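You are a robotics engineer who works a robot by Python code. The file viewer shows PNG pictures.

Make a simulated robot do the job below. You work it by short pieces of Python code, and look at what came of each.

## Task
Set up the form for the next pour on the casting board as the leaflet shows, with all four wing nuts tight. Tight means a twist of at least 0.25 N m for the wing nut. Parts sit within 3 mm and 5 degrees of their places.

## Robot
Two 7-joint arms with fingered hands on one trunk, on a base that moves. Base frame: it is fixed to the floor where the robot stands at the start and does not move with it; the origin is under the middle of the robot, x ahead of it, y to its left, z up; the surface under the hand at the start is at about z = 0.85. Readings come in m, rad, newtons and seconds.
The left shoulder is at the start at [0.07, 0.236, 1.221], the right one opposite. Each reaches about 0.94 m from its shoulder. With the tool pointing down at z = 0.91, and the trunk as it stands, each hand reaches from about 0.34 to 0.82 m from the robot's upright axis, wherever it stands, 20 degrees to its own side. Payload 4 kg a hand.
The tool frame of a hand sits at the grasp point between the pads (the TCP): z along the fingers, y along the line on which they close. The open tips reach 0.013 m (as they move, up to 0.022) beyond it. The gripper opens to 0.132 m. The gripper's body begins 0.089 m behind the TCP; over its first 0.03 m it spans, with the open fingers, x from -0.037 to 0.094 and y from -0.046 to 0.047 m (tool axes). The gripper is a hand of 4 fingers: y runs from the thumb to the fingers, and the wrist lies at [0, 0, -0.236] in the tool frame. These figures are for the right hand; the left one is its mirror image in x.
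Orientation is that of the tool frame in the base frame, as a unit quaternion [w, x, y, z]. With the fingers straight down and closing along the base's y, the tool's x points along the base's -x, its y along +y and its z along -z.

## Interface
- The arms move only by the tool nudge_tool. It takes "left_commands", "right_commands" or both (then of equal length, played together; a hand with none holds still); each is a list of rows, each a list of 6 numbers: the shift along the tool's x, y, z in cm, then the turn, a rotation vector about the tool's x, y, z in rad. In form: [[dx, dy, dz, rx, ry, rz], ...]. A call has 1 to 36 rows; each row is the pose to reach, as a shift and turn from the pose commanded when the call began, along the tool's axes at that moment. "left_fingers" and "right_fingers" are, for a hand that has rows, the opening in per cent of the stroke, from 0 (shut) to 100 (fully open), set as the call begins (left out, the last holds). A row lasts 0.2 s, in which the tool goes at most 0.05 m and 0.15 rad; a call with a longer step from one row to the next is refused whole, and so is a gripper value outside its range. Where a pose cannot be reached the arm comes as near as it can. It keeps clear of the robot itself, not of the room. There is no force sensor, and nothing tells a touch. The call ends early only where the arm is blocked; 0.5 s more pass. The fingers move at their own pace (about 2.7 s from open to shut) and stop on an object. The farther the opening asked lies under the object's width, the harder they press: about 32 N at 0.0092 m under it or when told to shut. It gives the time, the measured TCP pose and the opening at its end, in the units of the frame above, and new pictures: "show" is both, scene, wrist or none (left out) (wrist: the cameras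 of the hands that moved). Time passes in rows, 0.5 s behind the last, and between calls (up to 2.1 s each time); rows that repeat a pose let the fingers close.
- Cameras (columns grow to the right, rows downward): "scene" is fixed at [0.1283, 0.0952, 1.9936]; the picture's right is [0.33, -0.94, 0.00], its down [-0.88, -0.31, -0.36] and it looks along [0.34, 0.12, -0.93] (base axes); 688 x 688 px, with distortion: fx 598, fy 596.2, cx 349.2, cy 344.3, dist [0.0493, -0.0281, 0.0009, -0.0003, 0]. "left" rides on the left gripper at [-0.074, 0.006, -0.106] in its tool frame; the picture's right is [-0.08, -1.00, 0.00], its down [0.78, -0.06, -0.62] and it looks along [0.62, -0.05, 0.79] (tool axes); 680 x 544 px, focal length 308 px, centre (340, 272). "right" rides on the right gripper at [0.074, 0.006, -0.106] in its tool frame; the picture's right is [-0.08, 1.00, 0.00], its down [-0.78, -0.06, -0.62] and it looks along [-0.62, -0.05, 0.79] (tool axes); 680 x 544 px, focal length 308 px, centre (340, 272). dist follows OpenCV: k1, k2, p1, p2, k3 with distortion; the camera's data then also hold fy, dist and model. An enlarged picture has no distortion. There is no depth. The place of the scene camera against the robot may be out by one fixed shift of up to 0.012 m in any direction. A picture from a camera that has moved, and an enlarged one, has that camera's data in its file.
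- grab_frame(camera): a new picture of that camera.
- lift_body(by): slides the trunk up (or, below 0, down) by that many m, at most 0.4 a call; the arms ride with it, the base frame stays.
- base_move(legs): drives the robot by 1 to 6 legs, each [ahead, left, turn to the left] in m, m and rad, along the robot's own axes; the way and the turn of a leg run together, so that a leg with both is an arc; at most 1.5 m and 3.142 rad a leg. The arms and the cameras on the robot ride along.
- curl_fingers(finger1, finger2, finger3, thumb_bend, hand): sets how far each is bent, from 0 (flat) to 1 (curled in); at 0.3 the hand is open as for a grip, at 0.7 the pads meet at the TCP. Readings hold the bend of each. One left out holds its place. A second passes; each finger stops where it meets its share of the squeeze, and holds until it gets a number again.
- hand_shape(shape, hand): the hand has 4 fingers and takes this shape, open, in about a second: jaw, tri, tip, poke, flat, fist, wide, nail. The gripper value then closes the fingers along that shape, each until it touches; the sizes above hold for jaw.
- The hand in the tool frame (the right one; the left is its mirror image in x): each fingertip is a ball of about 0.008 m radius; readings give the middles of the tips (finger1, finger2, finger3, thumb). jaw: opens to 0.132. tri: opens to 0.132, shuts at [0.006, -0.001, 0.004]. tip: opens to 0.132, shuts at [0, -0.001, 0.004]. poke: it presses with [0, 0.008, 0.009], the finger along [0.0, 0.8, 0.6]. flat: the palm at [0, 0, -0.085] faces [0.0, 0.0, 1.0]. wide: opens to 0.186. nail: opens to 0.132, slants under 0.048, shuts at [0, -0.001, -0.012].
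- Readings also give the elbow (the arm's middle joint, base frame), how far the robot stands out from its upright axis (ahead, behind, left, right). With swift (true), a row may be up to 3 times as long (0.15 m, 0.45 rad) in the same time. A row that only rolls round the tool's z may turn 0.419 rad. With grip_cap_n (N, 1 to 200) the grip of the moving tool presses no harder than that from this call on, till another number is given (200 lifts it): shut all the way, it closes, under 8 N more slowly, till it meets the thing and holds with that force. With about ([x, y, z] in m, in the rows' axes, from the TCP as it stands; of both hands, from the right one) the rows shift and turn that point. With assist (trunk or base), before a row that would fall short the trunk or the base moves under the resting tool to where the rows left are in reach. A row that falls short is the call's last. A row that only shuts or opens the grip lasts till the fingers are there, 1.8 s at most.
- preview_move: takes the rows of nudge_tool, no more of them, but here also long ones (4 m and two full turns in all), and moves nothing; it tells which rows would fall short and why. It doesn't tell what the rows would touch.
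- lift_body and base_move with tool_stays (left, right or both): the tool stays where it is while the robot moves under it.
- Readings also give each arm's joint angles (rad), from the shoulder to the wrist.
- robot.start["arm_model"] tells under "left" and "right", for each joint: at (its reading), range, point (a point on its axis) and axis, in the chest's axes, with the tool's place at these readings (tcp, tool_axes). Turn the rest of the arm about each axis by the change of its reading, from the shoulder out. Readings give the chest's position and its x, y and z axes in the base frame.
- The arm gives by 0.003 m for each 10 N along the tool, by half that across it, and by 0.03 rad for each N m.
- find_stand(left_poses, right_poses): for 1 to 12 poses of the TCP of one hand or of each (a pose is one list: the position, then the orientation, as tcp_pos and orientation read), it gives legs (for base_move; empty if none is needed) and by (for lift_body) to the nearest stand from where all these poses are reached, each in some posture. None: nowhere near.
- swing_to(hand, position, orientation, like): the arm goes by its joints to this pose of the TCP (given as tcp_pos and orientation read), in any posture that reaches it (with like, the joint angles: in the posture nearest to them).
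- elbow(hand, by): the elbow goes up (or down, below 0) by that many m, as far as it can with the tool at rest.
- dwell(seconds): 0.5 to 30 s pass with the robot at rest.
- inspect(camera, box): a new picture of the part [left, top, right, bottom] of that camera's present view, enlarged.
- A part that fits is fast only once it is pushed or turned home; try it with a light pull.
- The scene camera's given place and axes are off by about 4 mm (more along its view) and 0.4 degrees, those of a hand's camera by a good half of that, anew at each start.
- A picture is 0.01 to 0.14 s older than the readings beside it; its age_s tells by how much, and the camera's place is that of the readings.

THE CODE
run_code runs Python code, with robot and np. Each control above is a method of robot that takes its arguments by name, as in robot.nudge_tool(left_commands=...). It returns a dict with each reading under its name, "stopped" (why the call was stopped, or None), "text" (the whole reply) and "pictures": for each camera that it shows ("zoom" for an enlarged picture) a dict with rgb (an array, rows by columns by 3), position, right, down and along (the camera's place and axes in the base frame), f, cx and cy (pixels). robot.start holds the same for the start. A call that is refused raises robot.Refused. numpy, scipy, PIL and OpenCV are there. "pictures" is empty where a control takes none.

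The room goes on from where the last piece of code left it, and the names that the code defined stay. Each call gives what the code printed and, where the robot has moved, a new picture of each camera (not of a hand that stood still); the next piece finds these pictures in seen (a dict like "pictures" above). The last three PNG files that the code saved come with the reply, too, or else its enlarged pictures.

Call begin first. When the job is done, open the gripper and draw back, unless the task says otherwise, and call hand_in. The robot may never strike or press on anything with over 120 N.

Request:
begin()

```text
The code runs in /workdir/runs/start0.
time: 0.0
left_tcp_pos: [0.3771, 0.4137, 0.9858]
left_orientation: [0.0, 0.0, 1.0, 0.001]
left_gripper_width: 0.1319
left_shape: jaw
left_bend: [0.3, 0.3, 0.3, 0.3]
left_fingertips: [[-0.0229, 0.0741, 0.0051], [0.0003, 0.0736, 0.0049], [0.0233, 0.0746, 0.0048], [-0.0001, -0.0762, 0.0039]]
left_joint angles: [-0.162, 2.1, 0.098, 2.241, -1.166, 0.347, -2.328]
left_elbow: [0.1265, 0.5357, 1.3918]
right_tcp_pos: [0.4092, 0.0445, 1.1159]
right_orientation: [-0.001, 0.0, 1.0, 0.001]
right_gripper_width: 0.1318
right_shape: jaw
right_bend: [0.3, 0.3, 0.3, 0.3]
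right_fingertips: [[0.023, 0.0743, 0.0053], [-0.0005, 0.0741, 0.0051], [-0.0229, 0.0738, 0.0048], [0.0004, -0.0746, 0.0038]]
right_joint angles: [2.257, 0.115, -1.672, 1.808, -1.377, 0.654, 1.723]
right_elbow: [0.3423, -0.2421, 1.4396]
trunk travel left (down, up): [-0.7, 0.24]
robot x, y, heading: [-0.0021, -0.0031, 0.004]
stands out: [0.478, 0.288, 0.621, 0.307]
chest position: [0.0035, 0.0023, 1.221]
chest axes: [[1.0, 0.0, -0.0027], [0.0, 1.0, -0.0018], [0.0027, 0.0018, 1.0]]
at 0 s; pictures: scene, right, left
```

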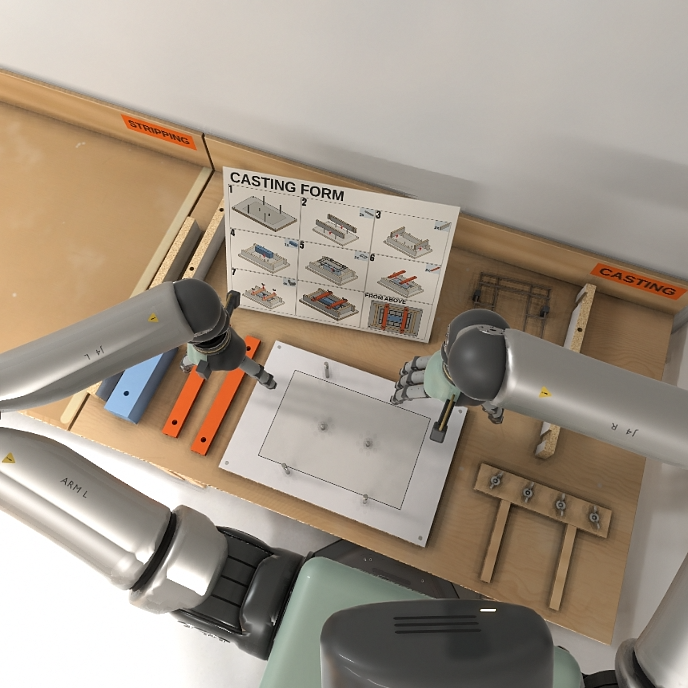

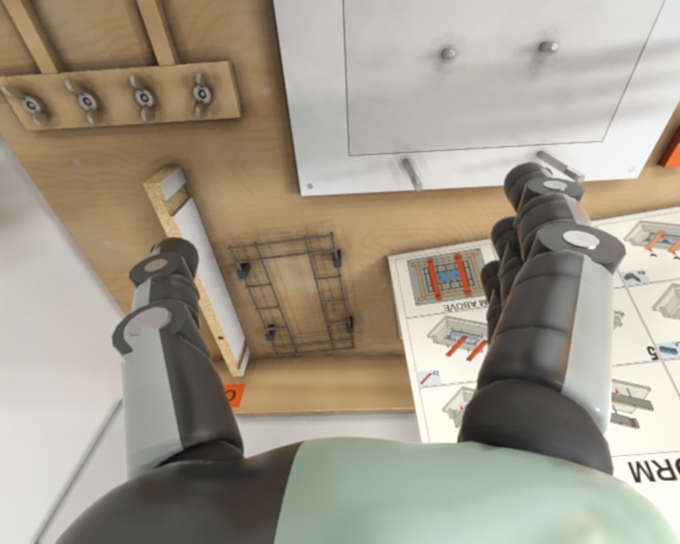

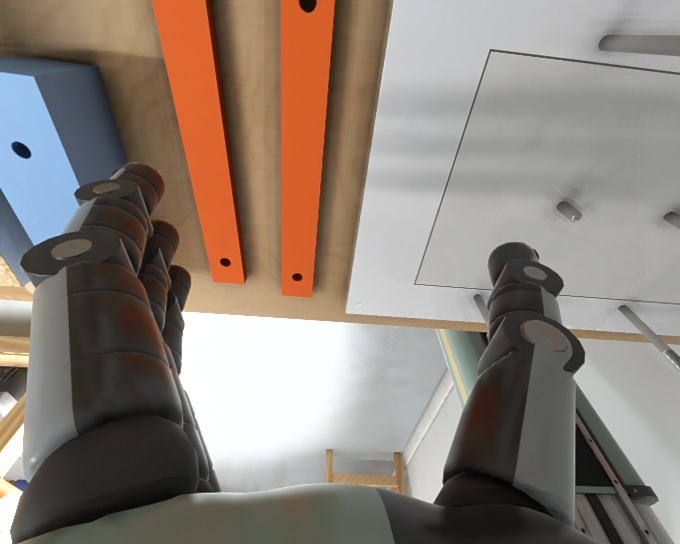

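```python
from PIL import Image
import cv2
def save(p, name):
    Image.fromarray(np.asarray(p['rgb']).astype(np.uint8)).save(name)
r = robot.inspect(camera='scene', box=[215,160,465,350])
print(r['text'])
save(r['pictures']['zoom'],'leaf.png')
print(r['pictures']['zoom'].keys(), r['pictures']['zoom']['rgb'].shape)
print(robot.start.keys())
print(robot.start['arm_model'])
```

```text
2.76 times; it has an f, cx and cy of its own
dict_keys(['position', 'right', 'down', 'along', 'f', 'cx', 'cy', 'age_s', 'rgb']) (688, 688, 3)
dict_keys(['stopped', 'text', 'time', 'left_tcp_pos', 'left_orientation', 'left_gripper_width', 'left_shape', 'left_bend', 'left_fingertips', 'left_joint angles', 'left_elbow', 'right_tcp_pos', 'right_orientation', 'right_gripper_width', 'right_shape', 'right_bend', 'right_fingertips', 'right_joint angles', 'right_elbow', 'trunk travel left (down, up)', 'robot x, y, heading', 'stands out', 'chest position', 'chest axes', 'pictures', 'arm_model'])
{'left': {'at': [-0.16162, 2.09911, 0.09756, 2.24135, -1.16571, 0.3468, -2.32862], 'range': [[-1.15192, 2.96706], [-0.40143, 2.56563], [-2.56563, 2.56563], [0.03491, 2.51327], [-1.46608, 1.46608], [-2.00713, 2.00713], [-3.00197, 3.00197]], 'point': [[0.0667, 0.1601, 0.0007], [0.0667, 0.2334, 0.0009], [0.075, 0.3233, 0.0529], [0.1257, 0.5315, 0.172], [0.3518, 0.3908, 0.0795], [0.3715, 0.4093, 0.0058], [0.3718, 0.4095, -0.0492]], 'axis': [[0.0, -1.0, -0.0018], [0.9874, 0.0003, -0.1583], [-0.0798, -0.8628, -0.4993], [-0.04, 0.5032, -0.8632], [-0.6815, -0.6455, -0.3448], [-0.6873, 0.7263, -0.0013], [-0.0047, -0.0026, 1.0]], 'slides': [False, False, False, False, False, False, False], 'tcp': [0.3726, 0.41, -0.2305], 'tool_axes': [[-1.0, 0.0001, -0.0047], [0.0001, 1.0, 0.0026], [0.0047, 0.0026, -1.0]]}, 'right': {'at':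 [2.25671, 0.11572, -1.67272, 1.80729, -1.37637, 0.65467, 1.72177], 'range': [[-1.15192, 2.96706], [-0.40143, 2.56563], [-2.56563, 2.56563], [0.03491, 2.51327], [-1.46608, 1.46608], [-2.00713, 2.00713], [-3.00197, 3.00197]], 'point': [[0.0667, -0.1644, 0.0002], [0.0667, -0.2377, 0.0], [0.1466, -0.2498, 0.0658], [0.3379, -0.2471, 0.2191], [0.3538, 0.0334, 0.1959], [0.4014, 0.0407, 0.1338], [0.4016, 0.0408, 0.0788]], 'axis': [[0.0, -1.0, -0.0018], [0.6355, 0.0014, -0.7721], [0.7669, -0.1165, 0.6311], [-0.6232, 0.0998, 0.7757], [0.7815, 0.1183, 0.6126], [-0.1504, 0.9886, 0.001], [0.0045, 0.0017, -1.0]], 'slides': [False, False, False, False, False, False, False], 'tcp': [0.4024, 0.0411, -0.1025], 'tool_axes': [[-1.0, 0.0, -0.0045], [0.0, 1.0, 0.0017], [0.0045, 0.0017, -1.0]]}}
at 0 s; pictures: leaf.png
```

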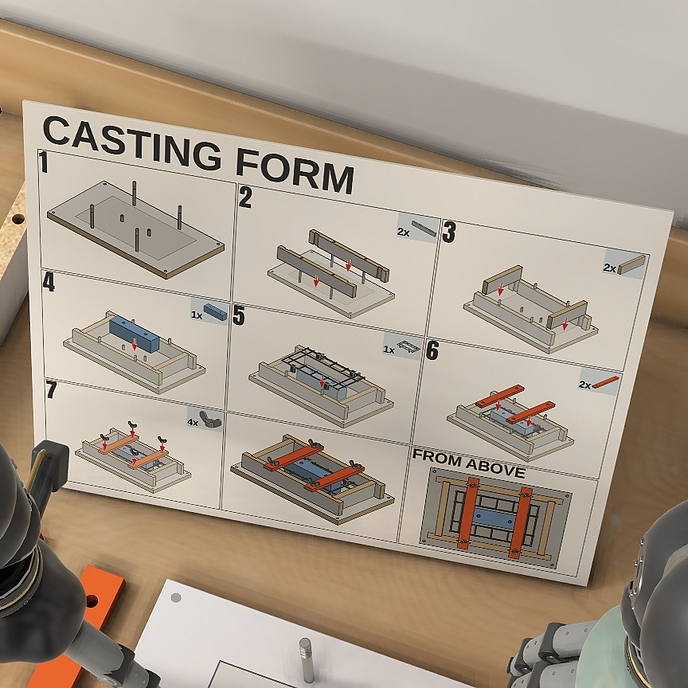

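```python
ims=[]
for i,b in enumerate([[225,180,340,295],[335,190,450,305],[225,235,340,350]]):
    r = robot.inspect(camera='scene', box=b)
    im=Image.fromarray(r['pictures']['zoom']['rgb']).resize((1100,1100),Image.LANCZOS)
    im.save(f'l{i}.png')
```

```text
at 0 s; pictures: l0.png, l1.png, l2.png
```

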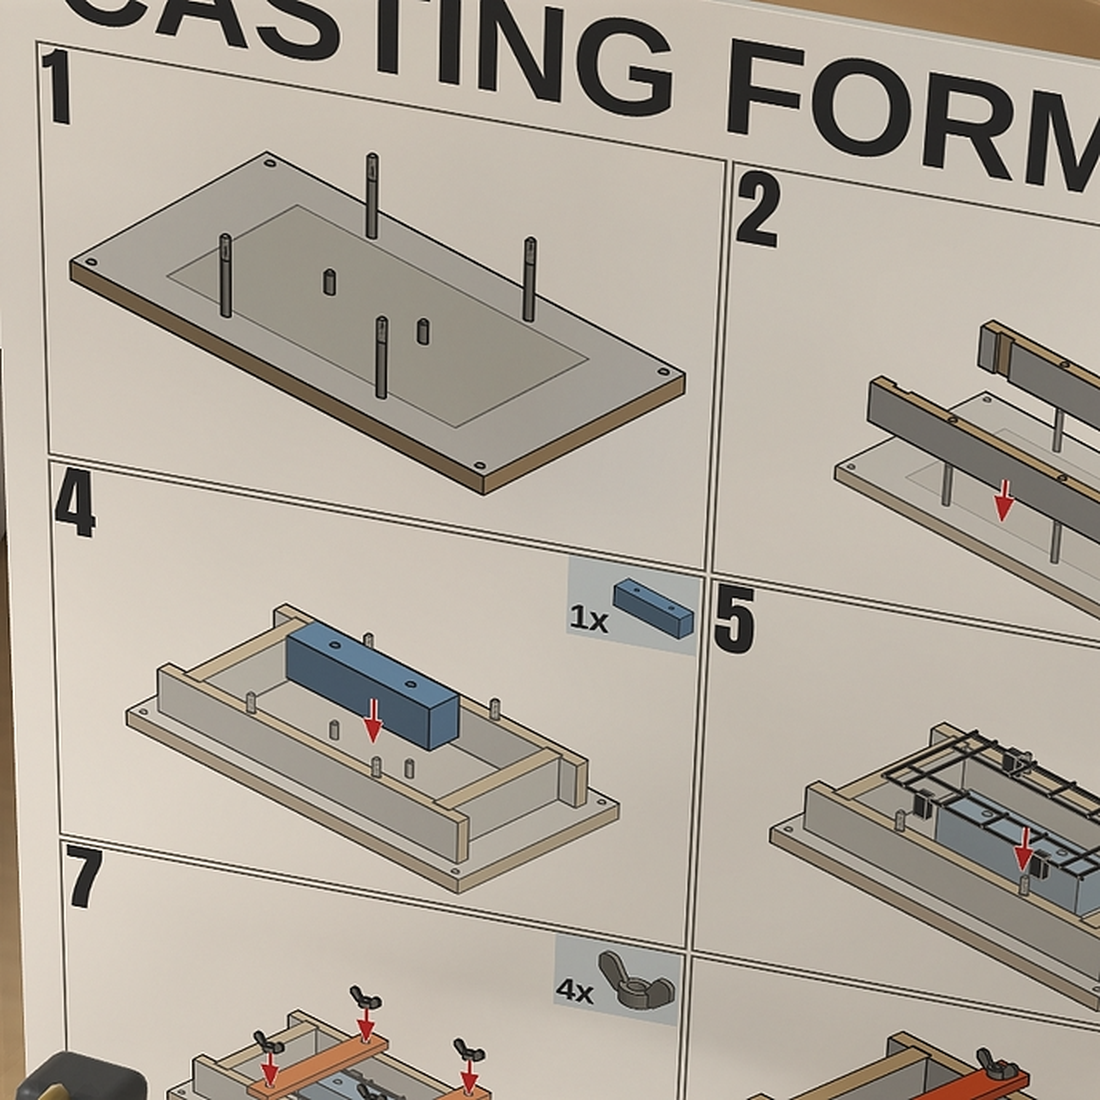

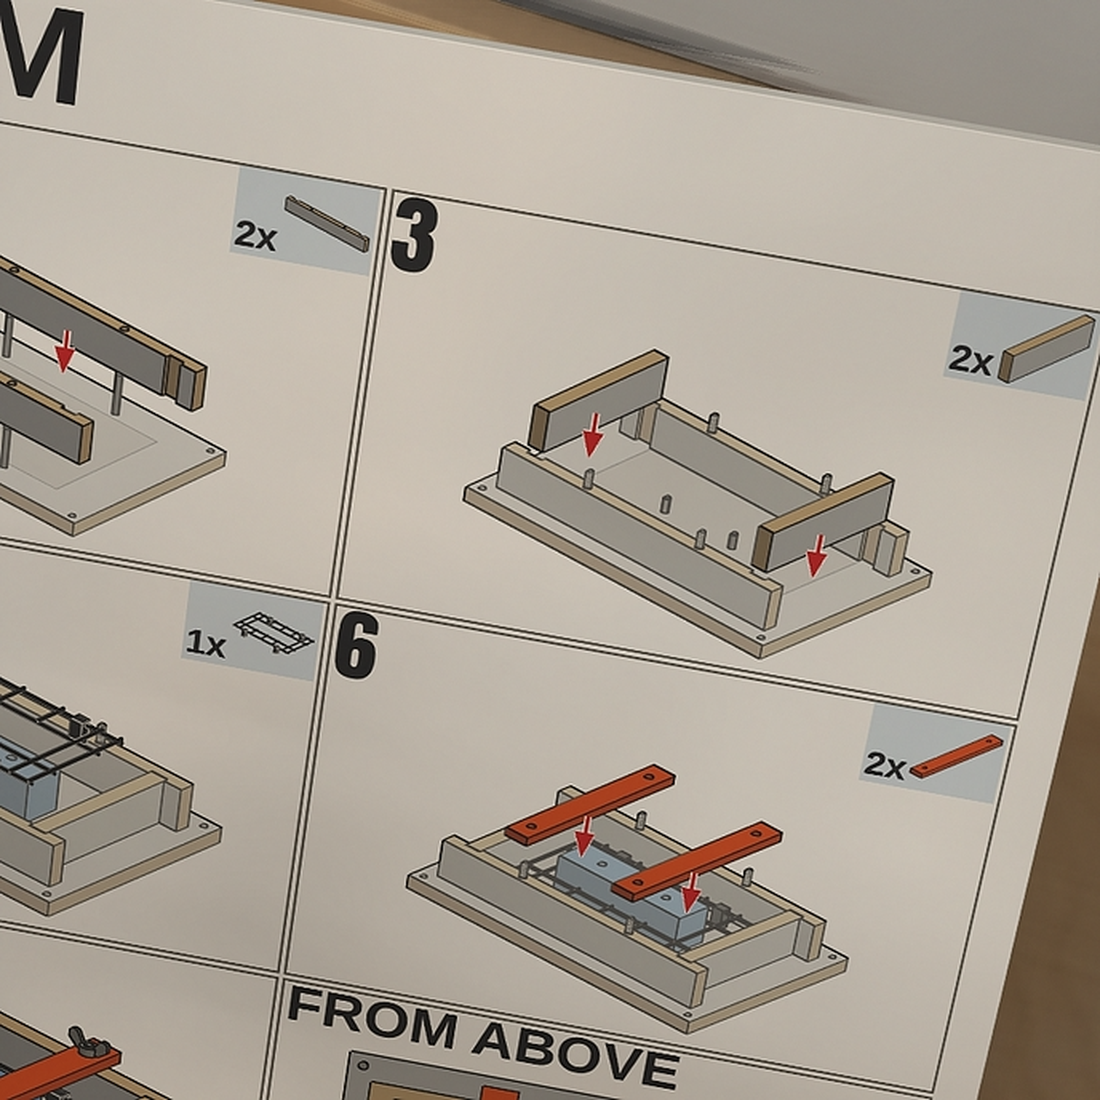

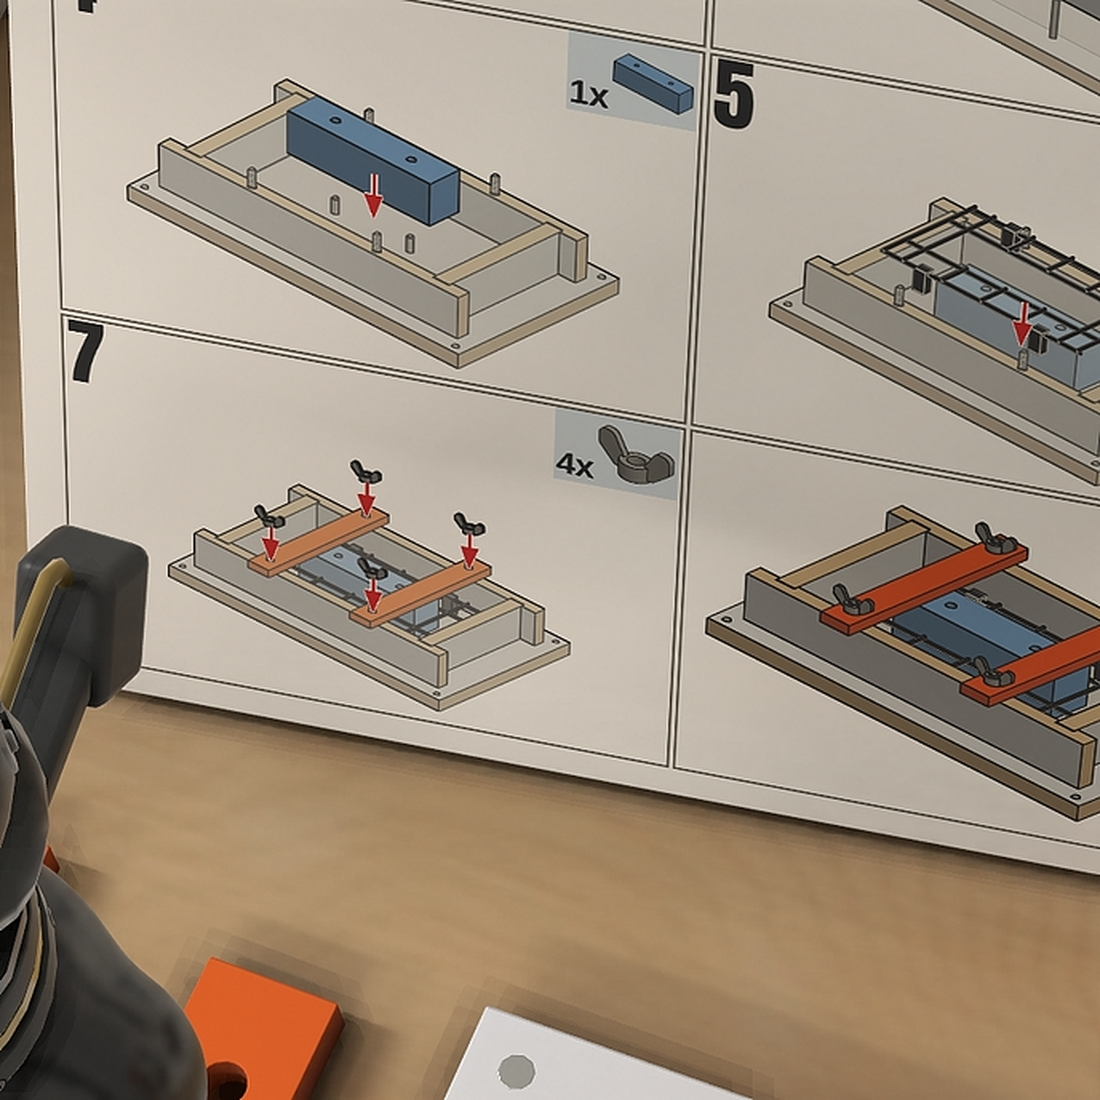

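```python
for i,b in enumerate([[330,240,445,355],[450,250,680,480],[60,190,290,470]]):
    r = robot.inspect(camera='scene', box=b)
    im=Image.fromarray(r['pictures']['zoom']['rgb']).resize((1100,1100),Image.LANCZOS)
    im.save(f'm{i}.png')
```

```text
at 0 s; pictures: m0.png, m1.png, m2.png
```

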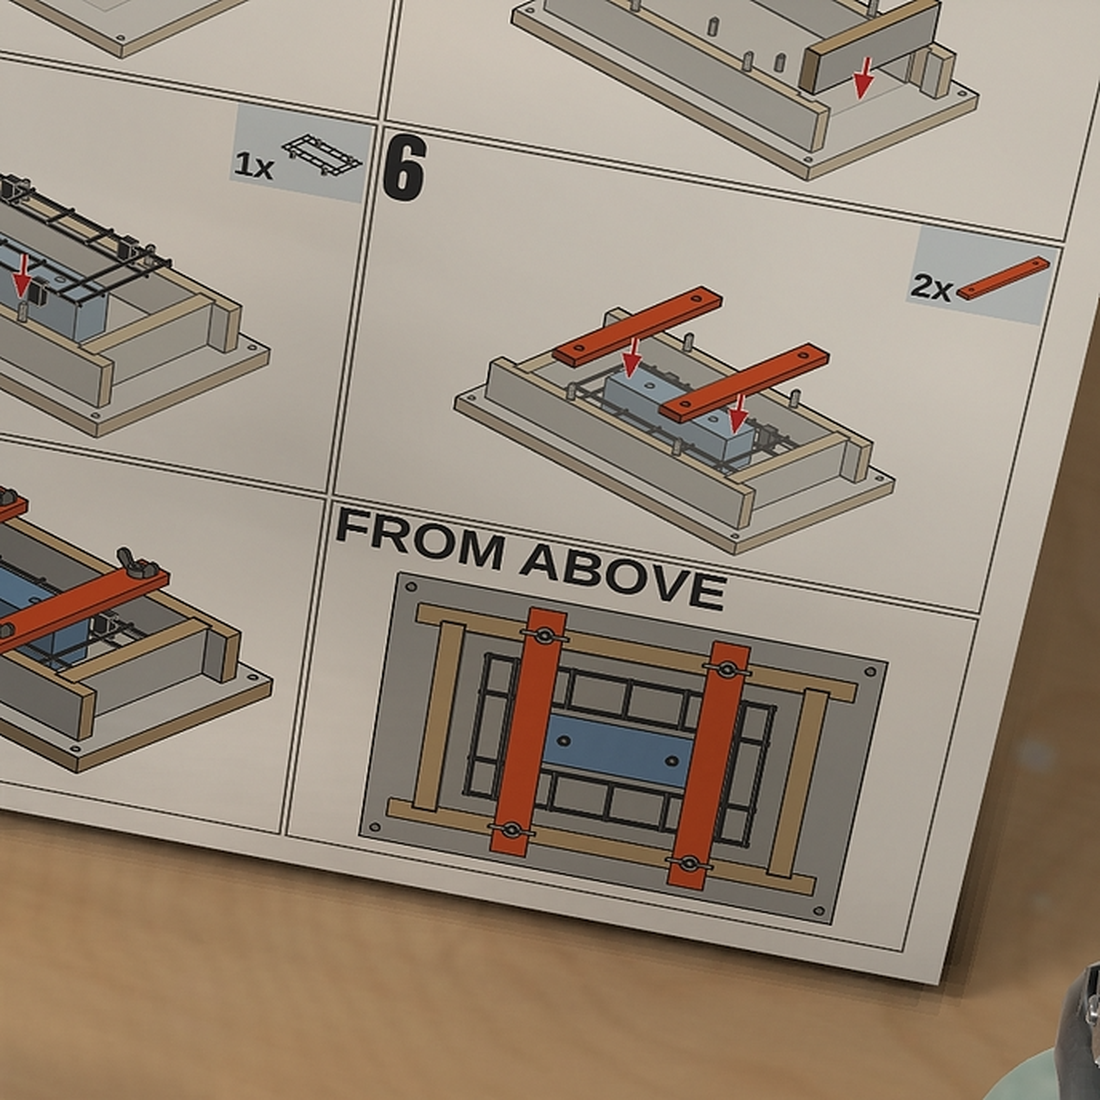

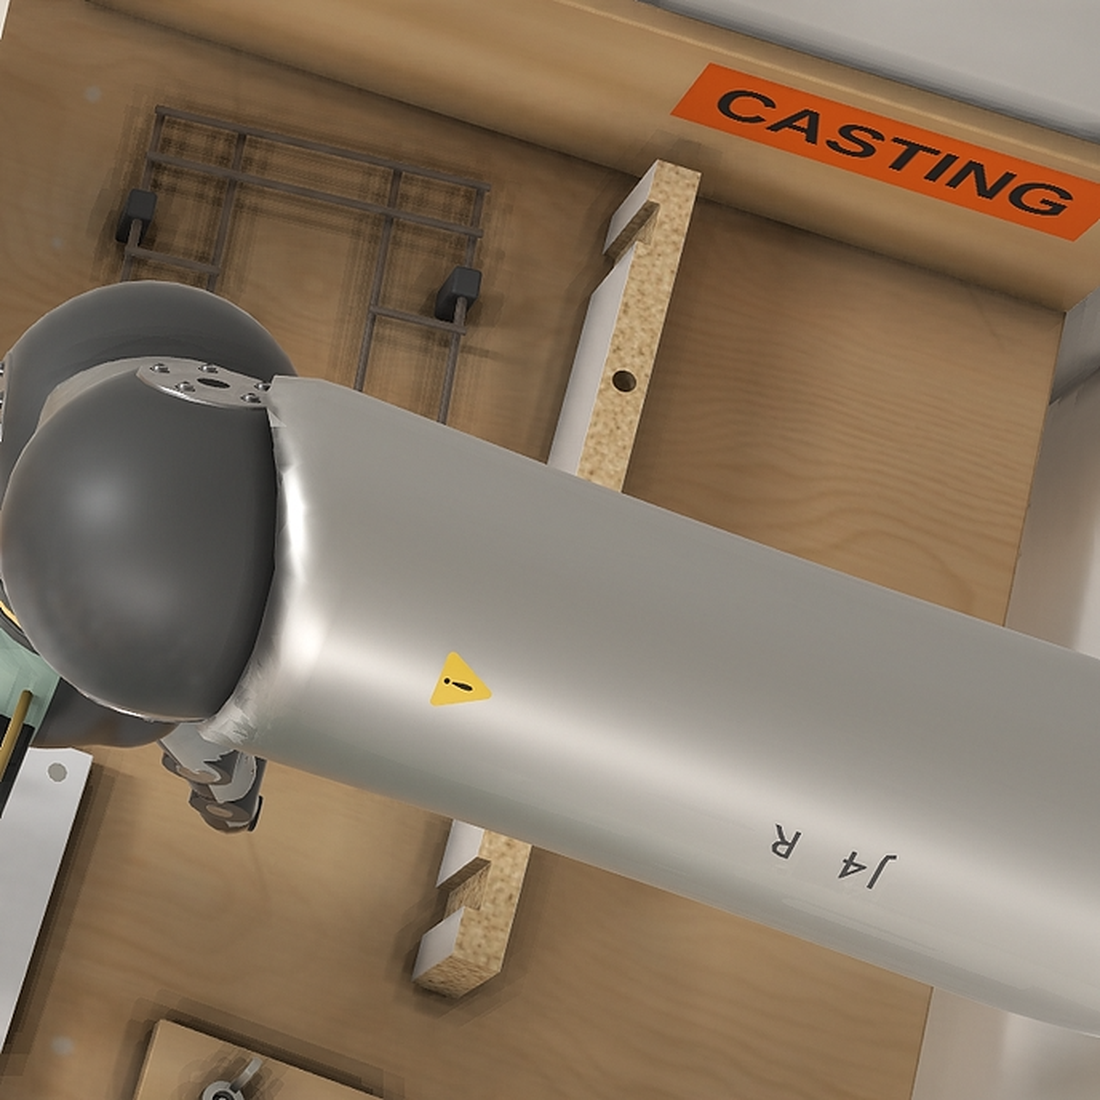

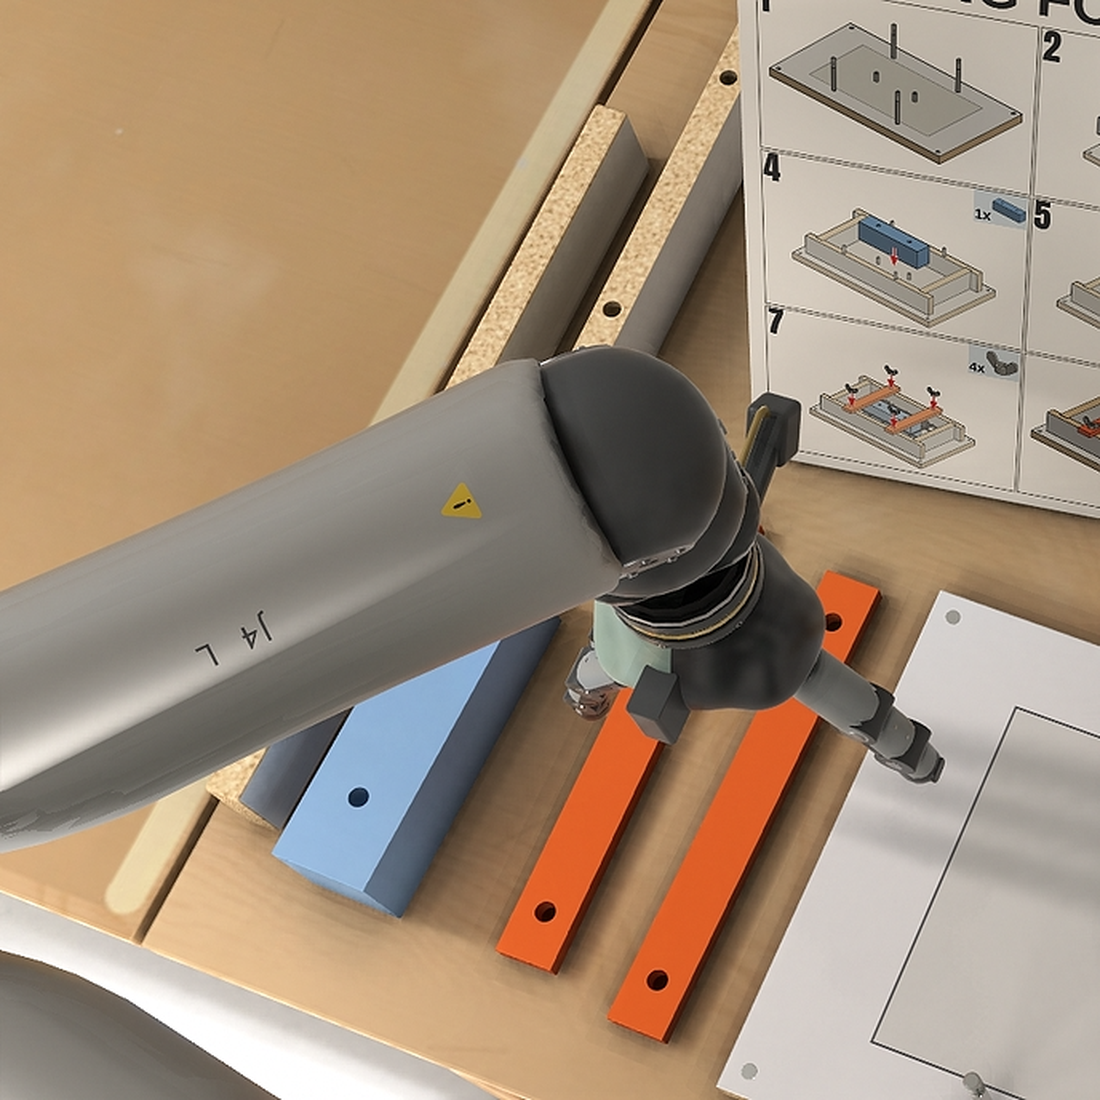

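```python
import time
for i,b in enumerate([[460,450,630,620],[210,320,470,580],[470,460,560,550]]):
    r = robot.inspect(camera='scene', box=b)
    im=Image.fromarray(r['pictures']['zoom']['rgb']).resize((1100,1100),Image.LANCZOS)
    im.save(f'm{i}.png')
print({k:(v if k!='rgb' else v.shape) for k,v in robot.start['pictures']['scene'].items()})
print({k:(v if k!='rgb' else v.shape) for k,v in robot.start['pictures']['left'].items()})
print({k:(v if k!='rgb' else v.shape) for k,v in r['pictures']['zoom'].items()})
```

```text
{'position': array([0.1283, 0.0952, 1.9936]), 'right': array([ 0.3302, -0.9439,  0.    ]), 'down': array([-0.8809, -0.3081, -0.3594]), 'along': array([ 0.3392,  0.1186, -0.9332]), 'f': 598.0, 'cx': 349.2, 'cy': 344.3, 'fy': 596.2, 'dist': array([ 0.0493, -0.0281,  0.0009, -0.0003,  0.    ]), 'model': 'radial', 'age_s': 0.079, 'rgb': (688, 688, 3)}
{'position': array([0.4528, 0.4199, 1.0907]), 'right': array([ 0.0778, -0.997 ,  0.0021]), 'down': array([-0.7847, -0.0599,  0.6169]), 'along': array([-0.6149, -0.0496, -0.7871]), 'f': 307.5, 'cx': 340.0, 'cy': 272.0, 'age_s': 0.037, 'rgb': (544, 680, 3)}
{'position': array([0.1283, 0.0952, 1.9936]), 'right': array([ 0.3302, -0.9439,  0.    ]), 'down': array([-0.8809, -0.3081, -0.3594]), 'along': array([ 0.3392,  0.1186, -0.9332]), 'f': 4593.6, 'cx': -920.6, 'cy': -884.1, 'age_s': 0.079, 'rgb': (688, 688, 3)}
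at 0 s; pictures: m0.png, m1.png, m2.png
```

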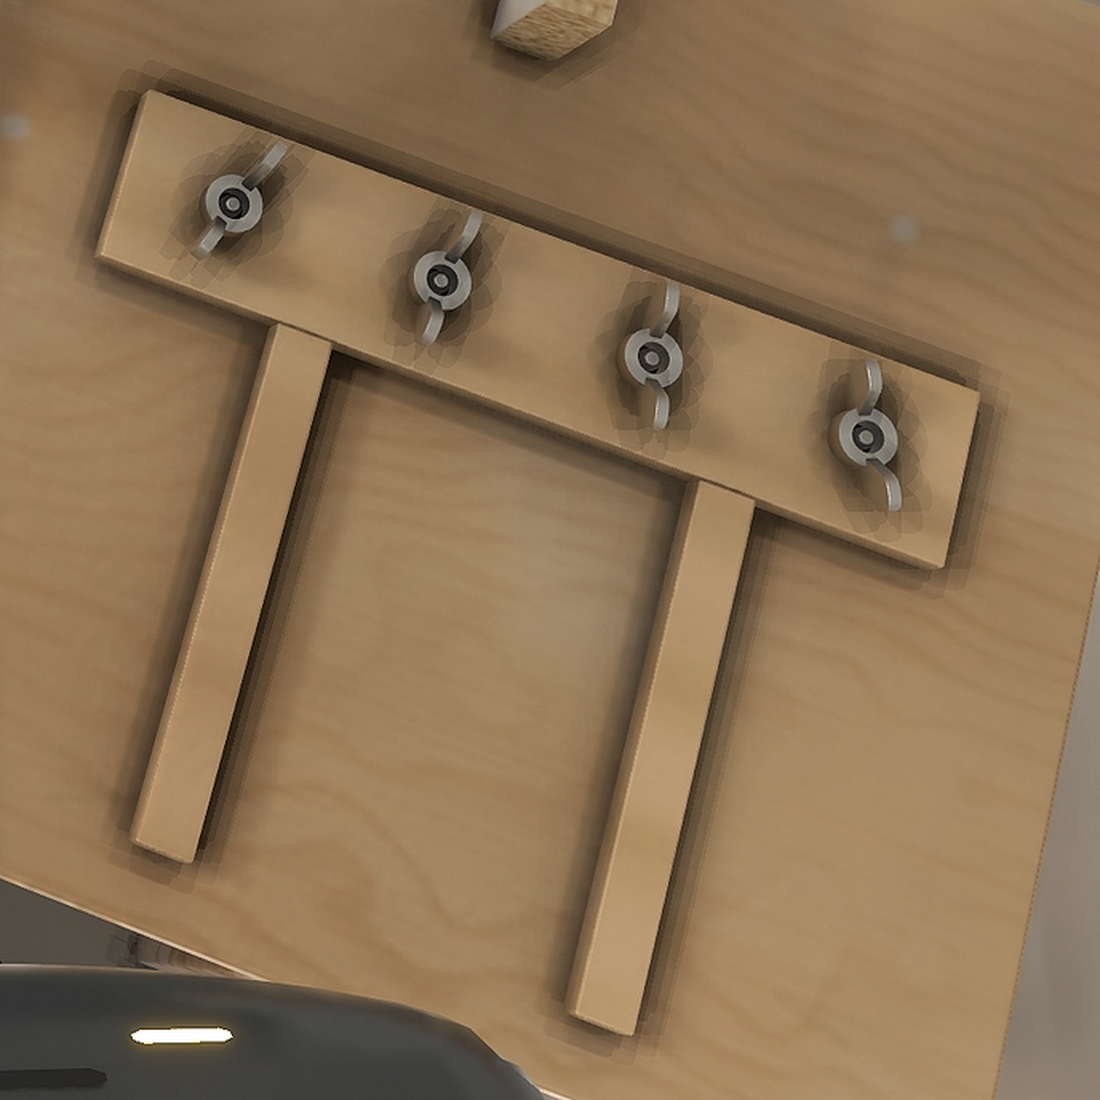

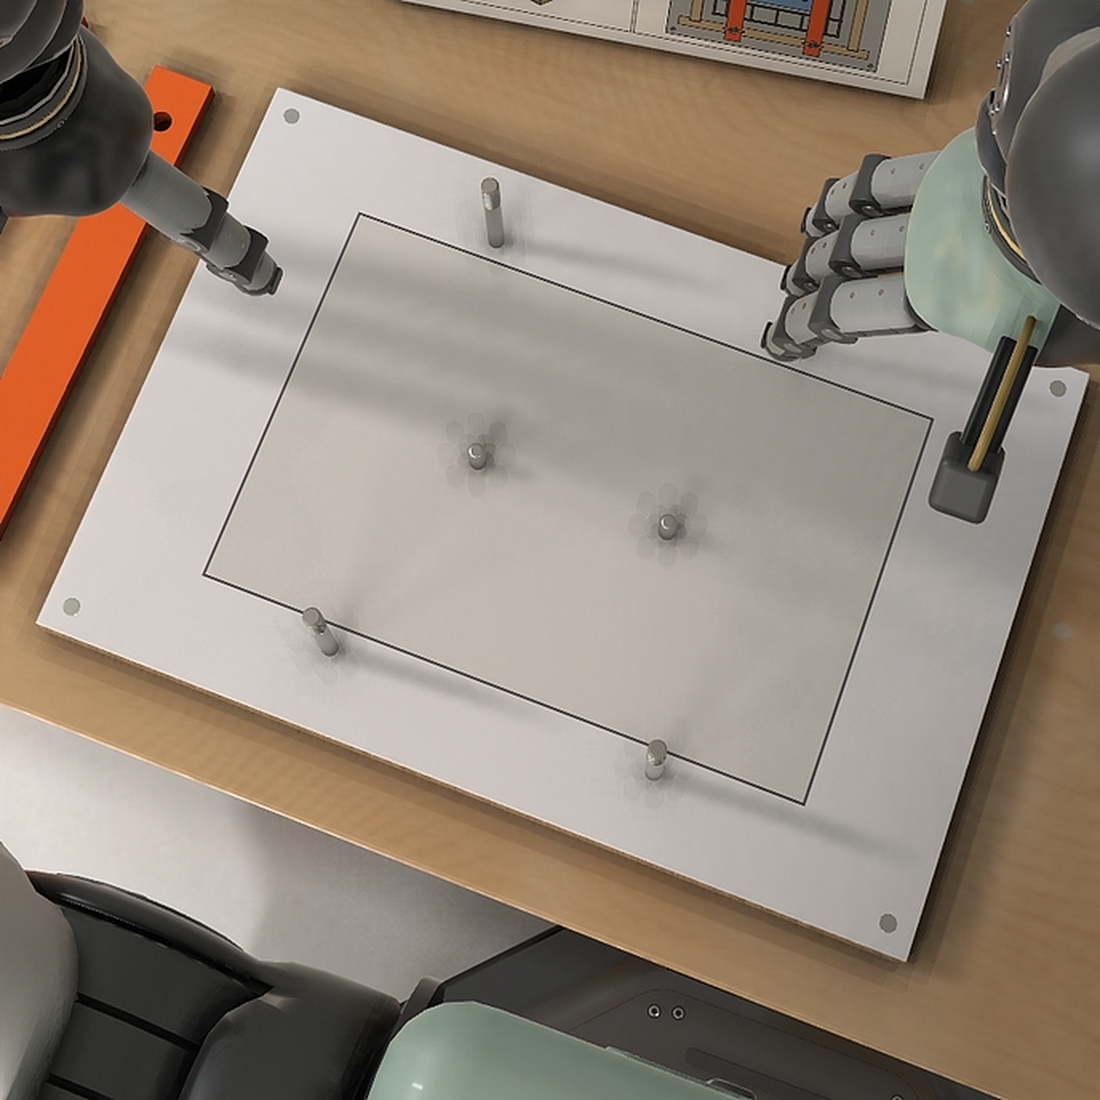

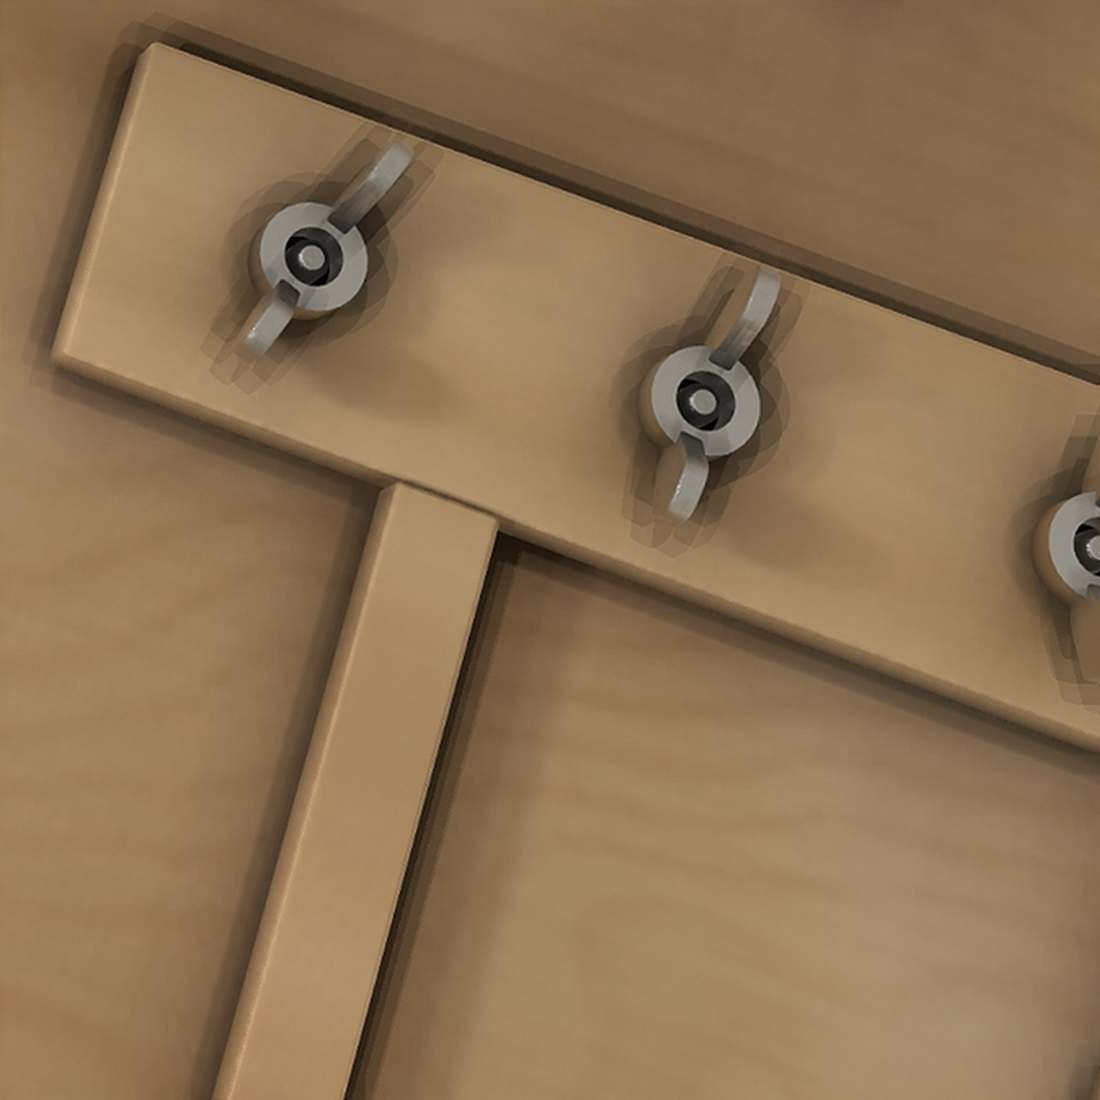

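```python
import numpy as np, cv2, pickle
from PIL import Image, ImageDraw
from scipy.spatial.transform import Rotation as Rot, Slerp
from scipy.optimize import least_squares
np.set_printoptions(precision=4, suppress=True, linewidth=160)
def camR(p): 
    return np.array([p['right'],p['down'],p['along']],float)
def ray(p,uv):
    u,v=uv
    if 'dist' in p and p.get('dist') is not None:
        K=np.array([[p['f'],0,p['cx']],[0,p.get('fy',p['f']),p['cy']],[0,0,1.]])
        xy=cv2.undistortPoints(np.array([[[u,v]]],float),K,np.array(p['dist'],float))[0,0]
    else:
        xy=np.array([(u-p['cx'])/p['f'],(v-p['cy'])/p['f']])
    d=camR(p).T@np.array([xy[0],xy[1],1.])
    return np.array(p['position'],float), d/np.linalg.norm(d)
def onz(p,uv,z):
    o,d=ray(p,uv); return o+d*(z-o[2])/d[2]
def proj(p,X):
    X=np.atleast_2d(np.array(X,float))
    c=(X-np.array(p['position']))@camR(p).T
    x=c[:,0]/c[:,2]; y=c[:,1]/c[:,2]
    if 'dist' in p and p.get('dist') is not None:
        k1,k2,p1,p2,k3=p['dist']; r2=x*x+y*y
        s=1+k1*r2+k2*r2*r2+k3*r2**3
        x,y=x*s+2*p1*x*y+p2*(r2+2*x*x), y*s+p1*(r2+2*y*y)+2*p2*x*y
    return np.stack([p['f']*x+p['cx'],p.get('fy',p['f'])*y+p['cy']],1)
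def tri(obs):
    A=np.zeros((3,3));b=np.zeros(3)
    for p,uv in obs:
        o,d=ray(p,uv); M=np.eye(3)-np.outer(d,d); A+=M; b+=M@o
    X=np.linalg.solve(A,b)
    res=[np.linalg.norm(np.cross(X-ray(p,uv)[0],ray(p,uv)[1])) for p,uv in obs]
    return X,np.array(res)
S=robot.start['pictures']['scene']; L0=robot.start['pictures']['left']; R0=robot.start['pictures']['right']
for n,uv,z in [('bd FL',(276,341),.865),('bd FR',(467,408),.865),('bd NL',(219,467),.865),('bd NR',(425,547),.865),
  ('stud FL',(327,378),.865),('stud NL',(288,474),.865),('stud NR',(365,503),.865),('pin L',(323,429),.865),('pin R',(368,445),.865),
  ('nut1',(496,481),.875),('nut2',(528,493),.875),('nut3',(561,505),.875),('nut4',(594,517),.875),
  ('wallR far',(591,285),.9),('wallR near',(549,453),.9),('leaf BL',(228,302),.85),('leaf BR',(429,343),.85),
  ('mesh FL',(482,273),.87),('mesh FR',(551,289),.87),('bar1 N',(203,440),.86),('bar1 F',(248,348),.86),('bar2 N',(174,422),.86),('blue N',(125,393),.9),
  ('wallL h1',(221,210),.9),('wallL h2',(191,268),.9),('end1 F',(190,217),.9),('tableNR',(612,642),.85),('tableFR',(672,315),.85)]:
    print(n,onz(S,uv,z))
print(tri([(S,(279,345.5)),(R0,(631,170))]))
print(tri([(S,(223.5,463.5)),(L0,(359,306))]))
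print(tri([(S,(460,411.7)),(R0,(310,186))]))
```

```text
bd FL [0.4964 0.3809 0.865 ]
bd FR [ 0.4887 -0.0206  0.865 ]
bd NL [0.2261 0.3867 0.865 ]
bd NR [ 0.2175 -0.0165  0.865 ]
stud FL [0.4564 0.2564 0.865 ]
stud NL [0.2561 0.2605 0.865 ]
stud NR [0.2538 0.1084 0.865 ]
pin L [0.3574 0.2284 0.865 ]
pin R [0.3566 0.1372 0.865 ]
nut1 [ 0.3697 -0.1055  0.875 ]
nut2 [ 0.3682 -0.1652  0.875 ]
nut3 [ 0.3673 -0.2256  0.875 ]
nut4 [ 0.3666 -0.2848  0.875 ]
wallR far [ 0.8092 -0.1849  0.9   ]
wallR near [ 0.4453 -0.1792  0.9   ]
leaf BL [0.5501 0.5126 0.85  ]
leaf BR [0.6007 0.0871 0.85  ]
mesh FL [0.7813 0.0274 0.87  ]
mesh FR [ 0.7918 -0.1168  0.87  ]
bar1 N [0.2635 0.4375 0.86  ]
bar1 F [0.4652 0.4299 0.86  ]
bar2 N [0.2774 0.5045 0.86  ]
blue N [0.293 0.601 0.9  ]
wallL h1 [0.7266 0.5945 0.9   ]
wallL h2 [0.5776 0.5963 0.9   ]
end1 F [0.6886 0.6492 0.9   ]
tableNR [ 0.1795 -0.3591  0.85  ]
tableFR [ 0.8258 -0.3671  0.85  ]
(array([0.4845, 0.3692, 0.8753]), array([0.0014, 0.0014]))
(array([0.2345, 0.3822, 0.8651]), array([0.0008, 0.0008]))
(array([ 0.4935, -0.0085,  0.8201]), array([0.0061, 0.0061]))
at 0 s; pictures: none, as the robot has not moved
```

```python
def q2R(q): return Rot.from_quat([q[1],q[2],q[3],q[0]])
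def R2q(R):
    q=R.as_quat(); return [float(q[3]),float(q[0]),float(q[1]),float(q[2])]
DOWN=q2R([0,0,1,0])
def Rz(deg): return Rot.from_euler('z',deg,degrees=True)
def Rx(deg): return Rot.from_euler('x',deg,degrees=True)
def Ry(deg): return Rot.from_euler('y',deg,degrees=True)
def down(yaw): return Rz(yaw)*DOWN
last=robot.start
print(last['left_tcp_pos'],last['left_orientation'],type(last['left_tcp_pos']))
def meas(h,r=None):
    r=r or last
    return np.array(r[h+'_tcp_pos'],float), q2R(r[h+'_orientation'])
cmd={h:(meas(h)[0],DOWN) for h in ('left','right')}
def upd(r):
    global last
    last=r
    if r.get('stopped'): print('STOPPED:',r['stopped'])
    return r
def resync(h): cmd[h]=meas(h)
def rows_to(h,wps,step=0.03,astep=0.12,start=None):
    p0,R0_=cmd[h]; p,R=start or (p0,R0_); rows=[]
    for (q,Q) in wps:
        q=np.array(q,float); dv=(R.inv()*Q).as_rotvec()
        n=max(1,int(np.ceil(max(np.linalg.norm(q-p)/step,np.linalg.norm(dv)/astep)-1e-9)))
        for i in range(1,n+1):
            pi=p+(q-p)*i/n; Ri=R*Rot.from_rotvec(dv*i/n)
            rows.append((pi,Ri))
        p,R=q,Q
    return rows
def rel(h,poses):
    p0,R0_=cmd[h]
    return [[float(x) for x in np.r_[R0_.inv().apply(p-p0)*100,(R0_.inv()*R).as_rotvec()]] for p,R in poses]
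def play(h,poses,fingers=None,verbose=True,**kw):
    r=None
    while poses:
        n=0
        for p,R in poses[:36]:
            if (cmd[h][1].inv()*R).magnitude()>3.0: break
            n+=1
        ch,poses=poses[:n],poses[n:]
        a={h+'_commands':rel(h,ch)}
        if fingers is not None: a[h+'_fingers']=float(fingers)
        r=upd(robot.nudge_tool(**a,**kw))
        cmd[h]=ch[-1]
        p,R=meas(h)
        e=(p-cmd[h][0])*1000; ea=np.degrees((R*cmd[h][1].inv()).as_rotvec())
        if r.get('stopped') or np.linalg.norm(e)>8 or np.linalg.norm(ea)>4:
            print('!!',r['text'][:600]); print('err',e,ea); resync(h); raise RuntimeError('move fell short')
    if verbose: print(h,'at',p,'err mm',e.round(1),'deg',ea.round(2),'w',r[h+'_gripper_width'])
    return r
def move(h,p=None,R=None,step=0.03,astep=0.12,hold=0,**kw):
    p=cmd[h][0] if p is None else np.array(p,float); R=cmd[h][1] if R is None else R
    poses=rows_to(h,[(p,R)],step,astep); poses+= [poses[-1]]*hold
    return play(h,poses,**kw)
def prev(h,wps):
    poses=rows_to(h,wps,0.1,0.5)
    r=robot.preview_move(**{h+'_commands':rel(h,poses)}); print(r['text']); return r
prev('left',[([0.377,0.414,1.15],DOWN),([0.15,0.62,1.15],DOWN)])
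prev('right',[([0.3,-0.45,1.12],DOWN)])
```

```text
[0.3771, 0.4137, 0.9858] [0.0, 0.0, 1.0, 0.001] <class 'list'>
left hand would fall short: row 5, 6 (row 5: joint 2, 7 at its end (1 is at the shoulder); short by 0.036 m and 0.0 rad; another posture of the arm reaches the last pose; with assist the robot looks for a place from which the rows are in reach)
left fingertips at the last pose, as now bent (base frame): [[0.173, 0.693, 1.146], [0.15, 0.693, 1.146], [0.127, 0.693, 1.146], [0.15, 0.543, 1.147]]
right hand would fall short: row 5, 6 (row 5: joint 1, 5 at its end (1 is at the shoulder); short by 0.063 m and 0.0 rad; another posture of the arm reaches the last pose; with assist the robot looks for a place from which the rows are in reach)
right fingertips at the last pose, as now bent (base frame): [[0.275, -0.377, 1.115], [0.298, -0.377, 1.115], [0.321, -0.377, 1.115], [0.298, -0.526, 1.117]]
at 0 s; pictures: scene
```

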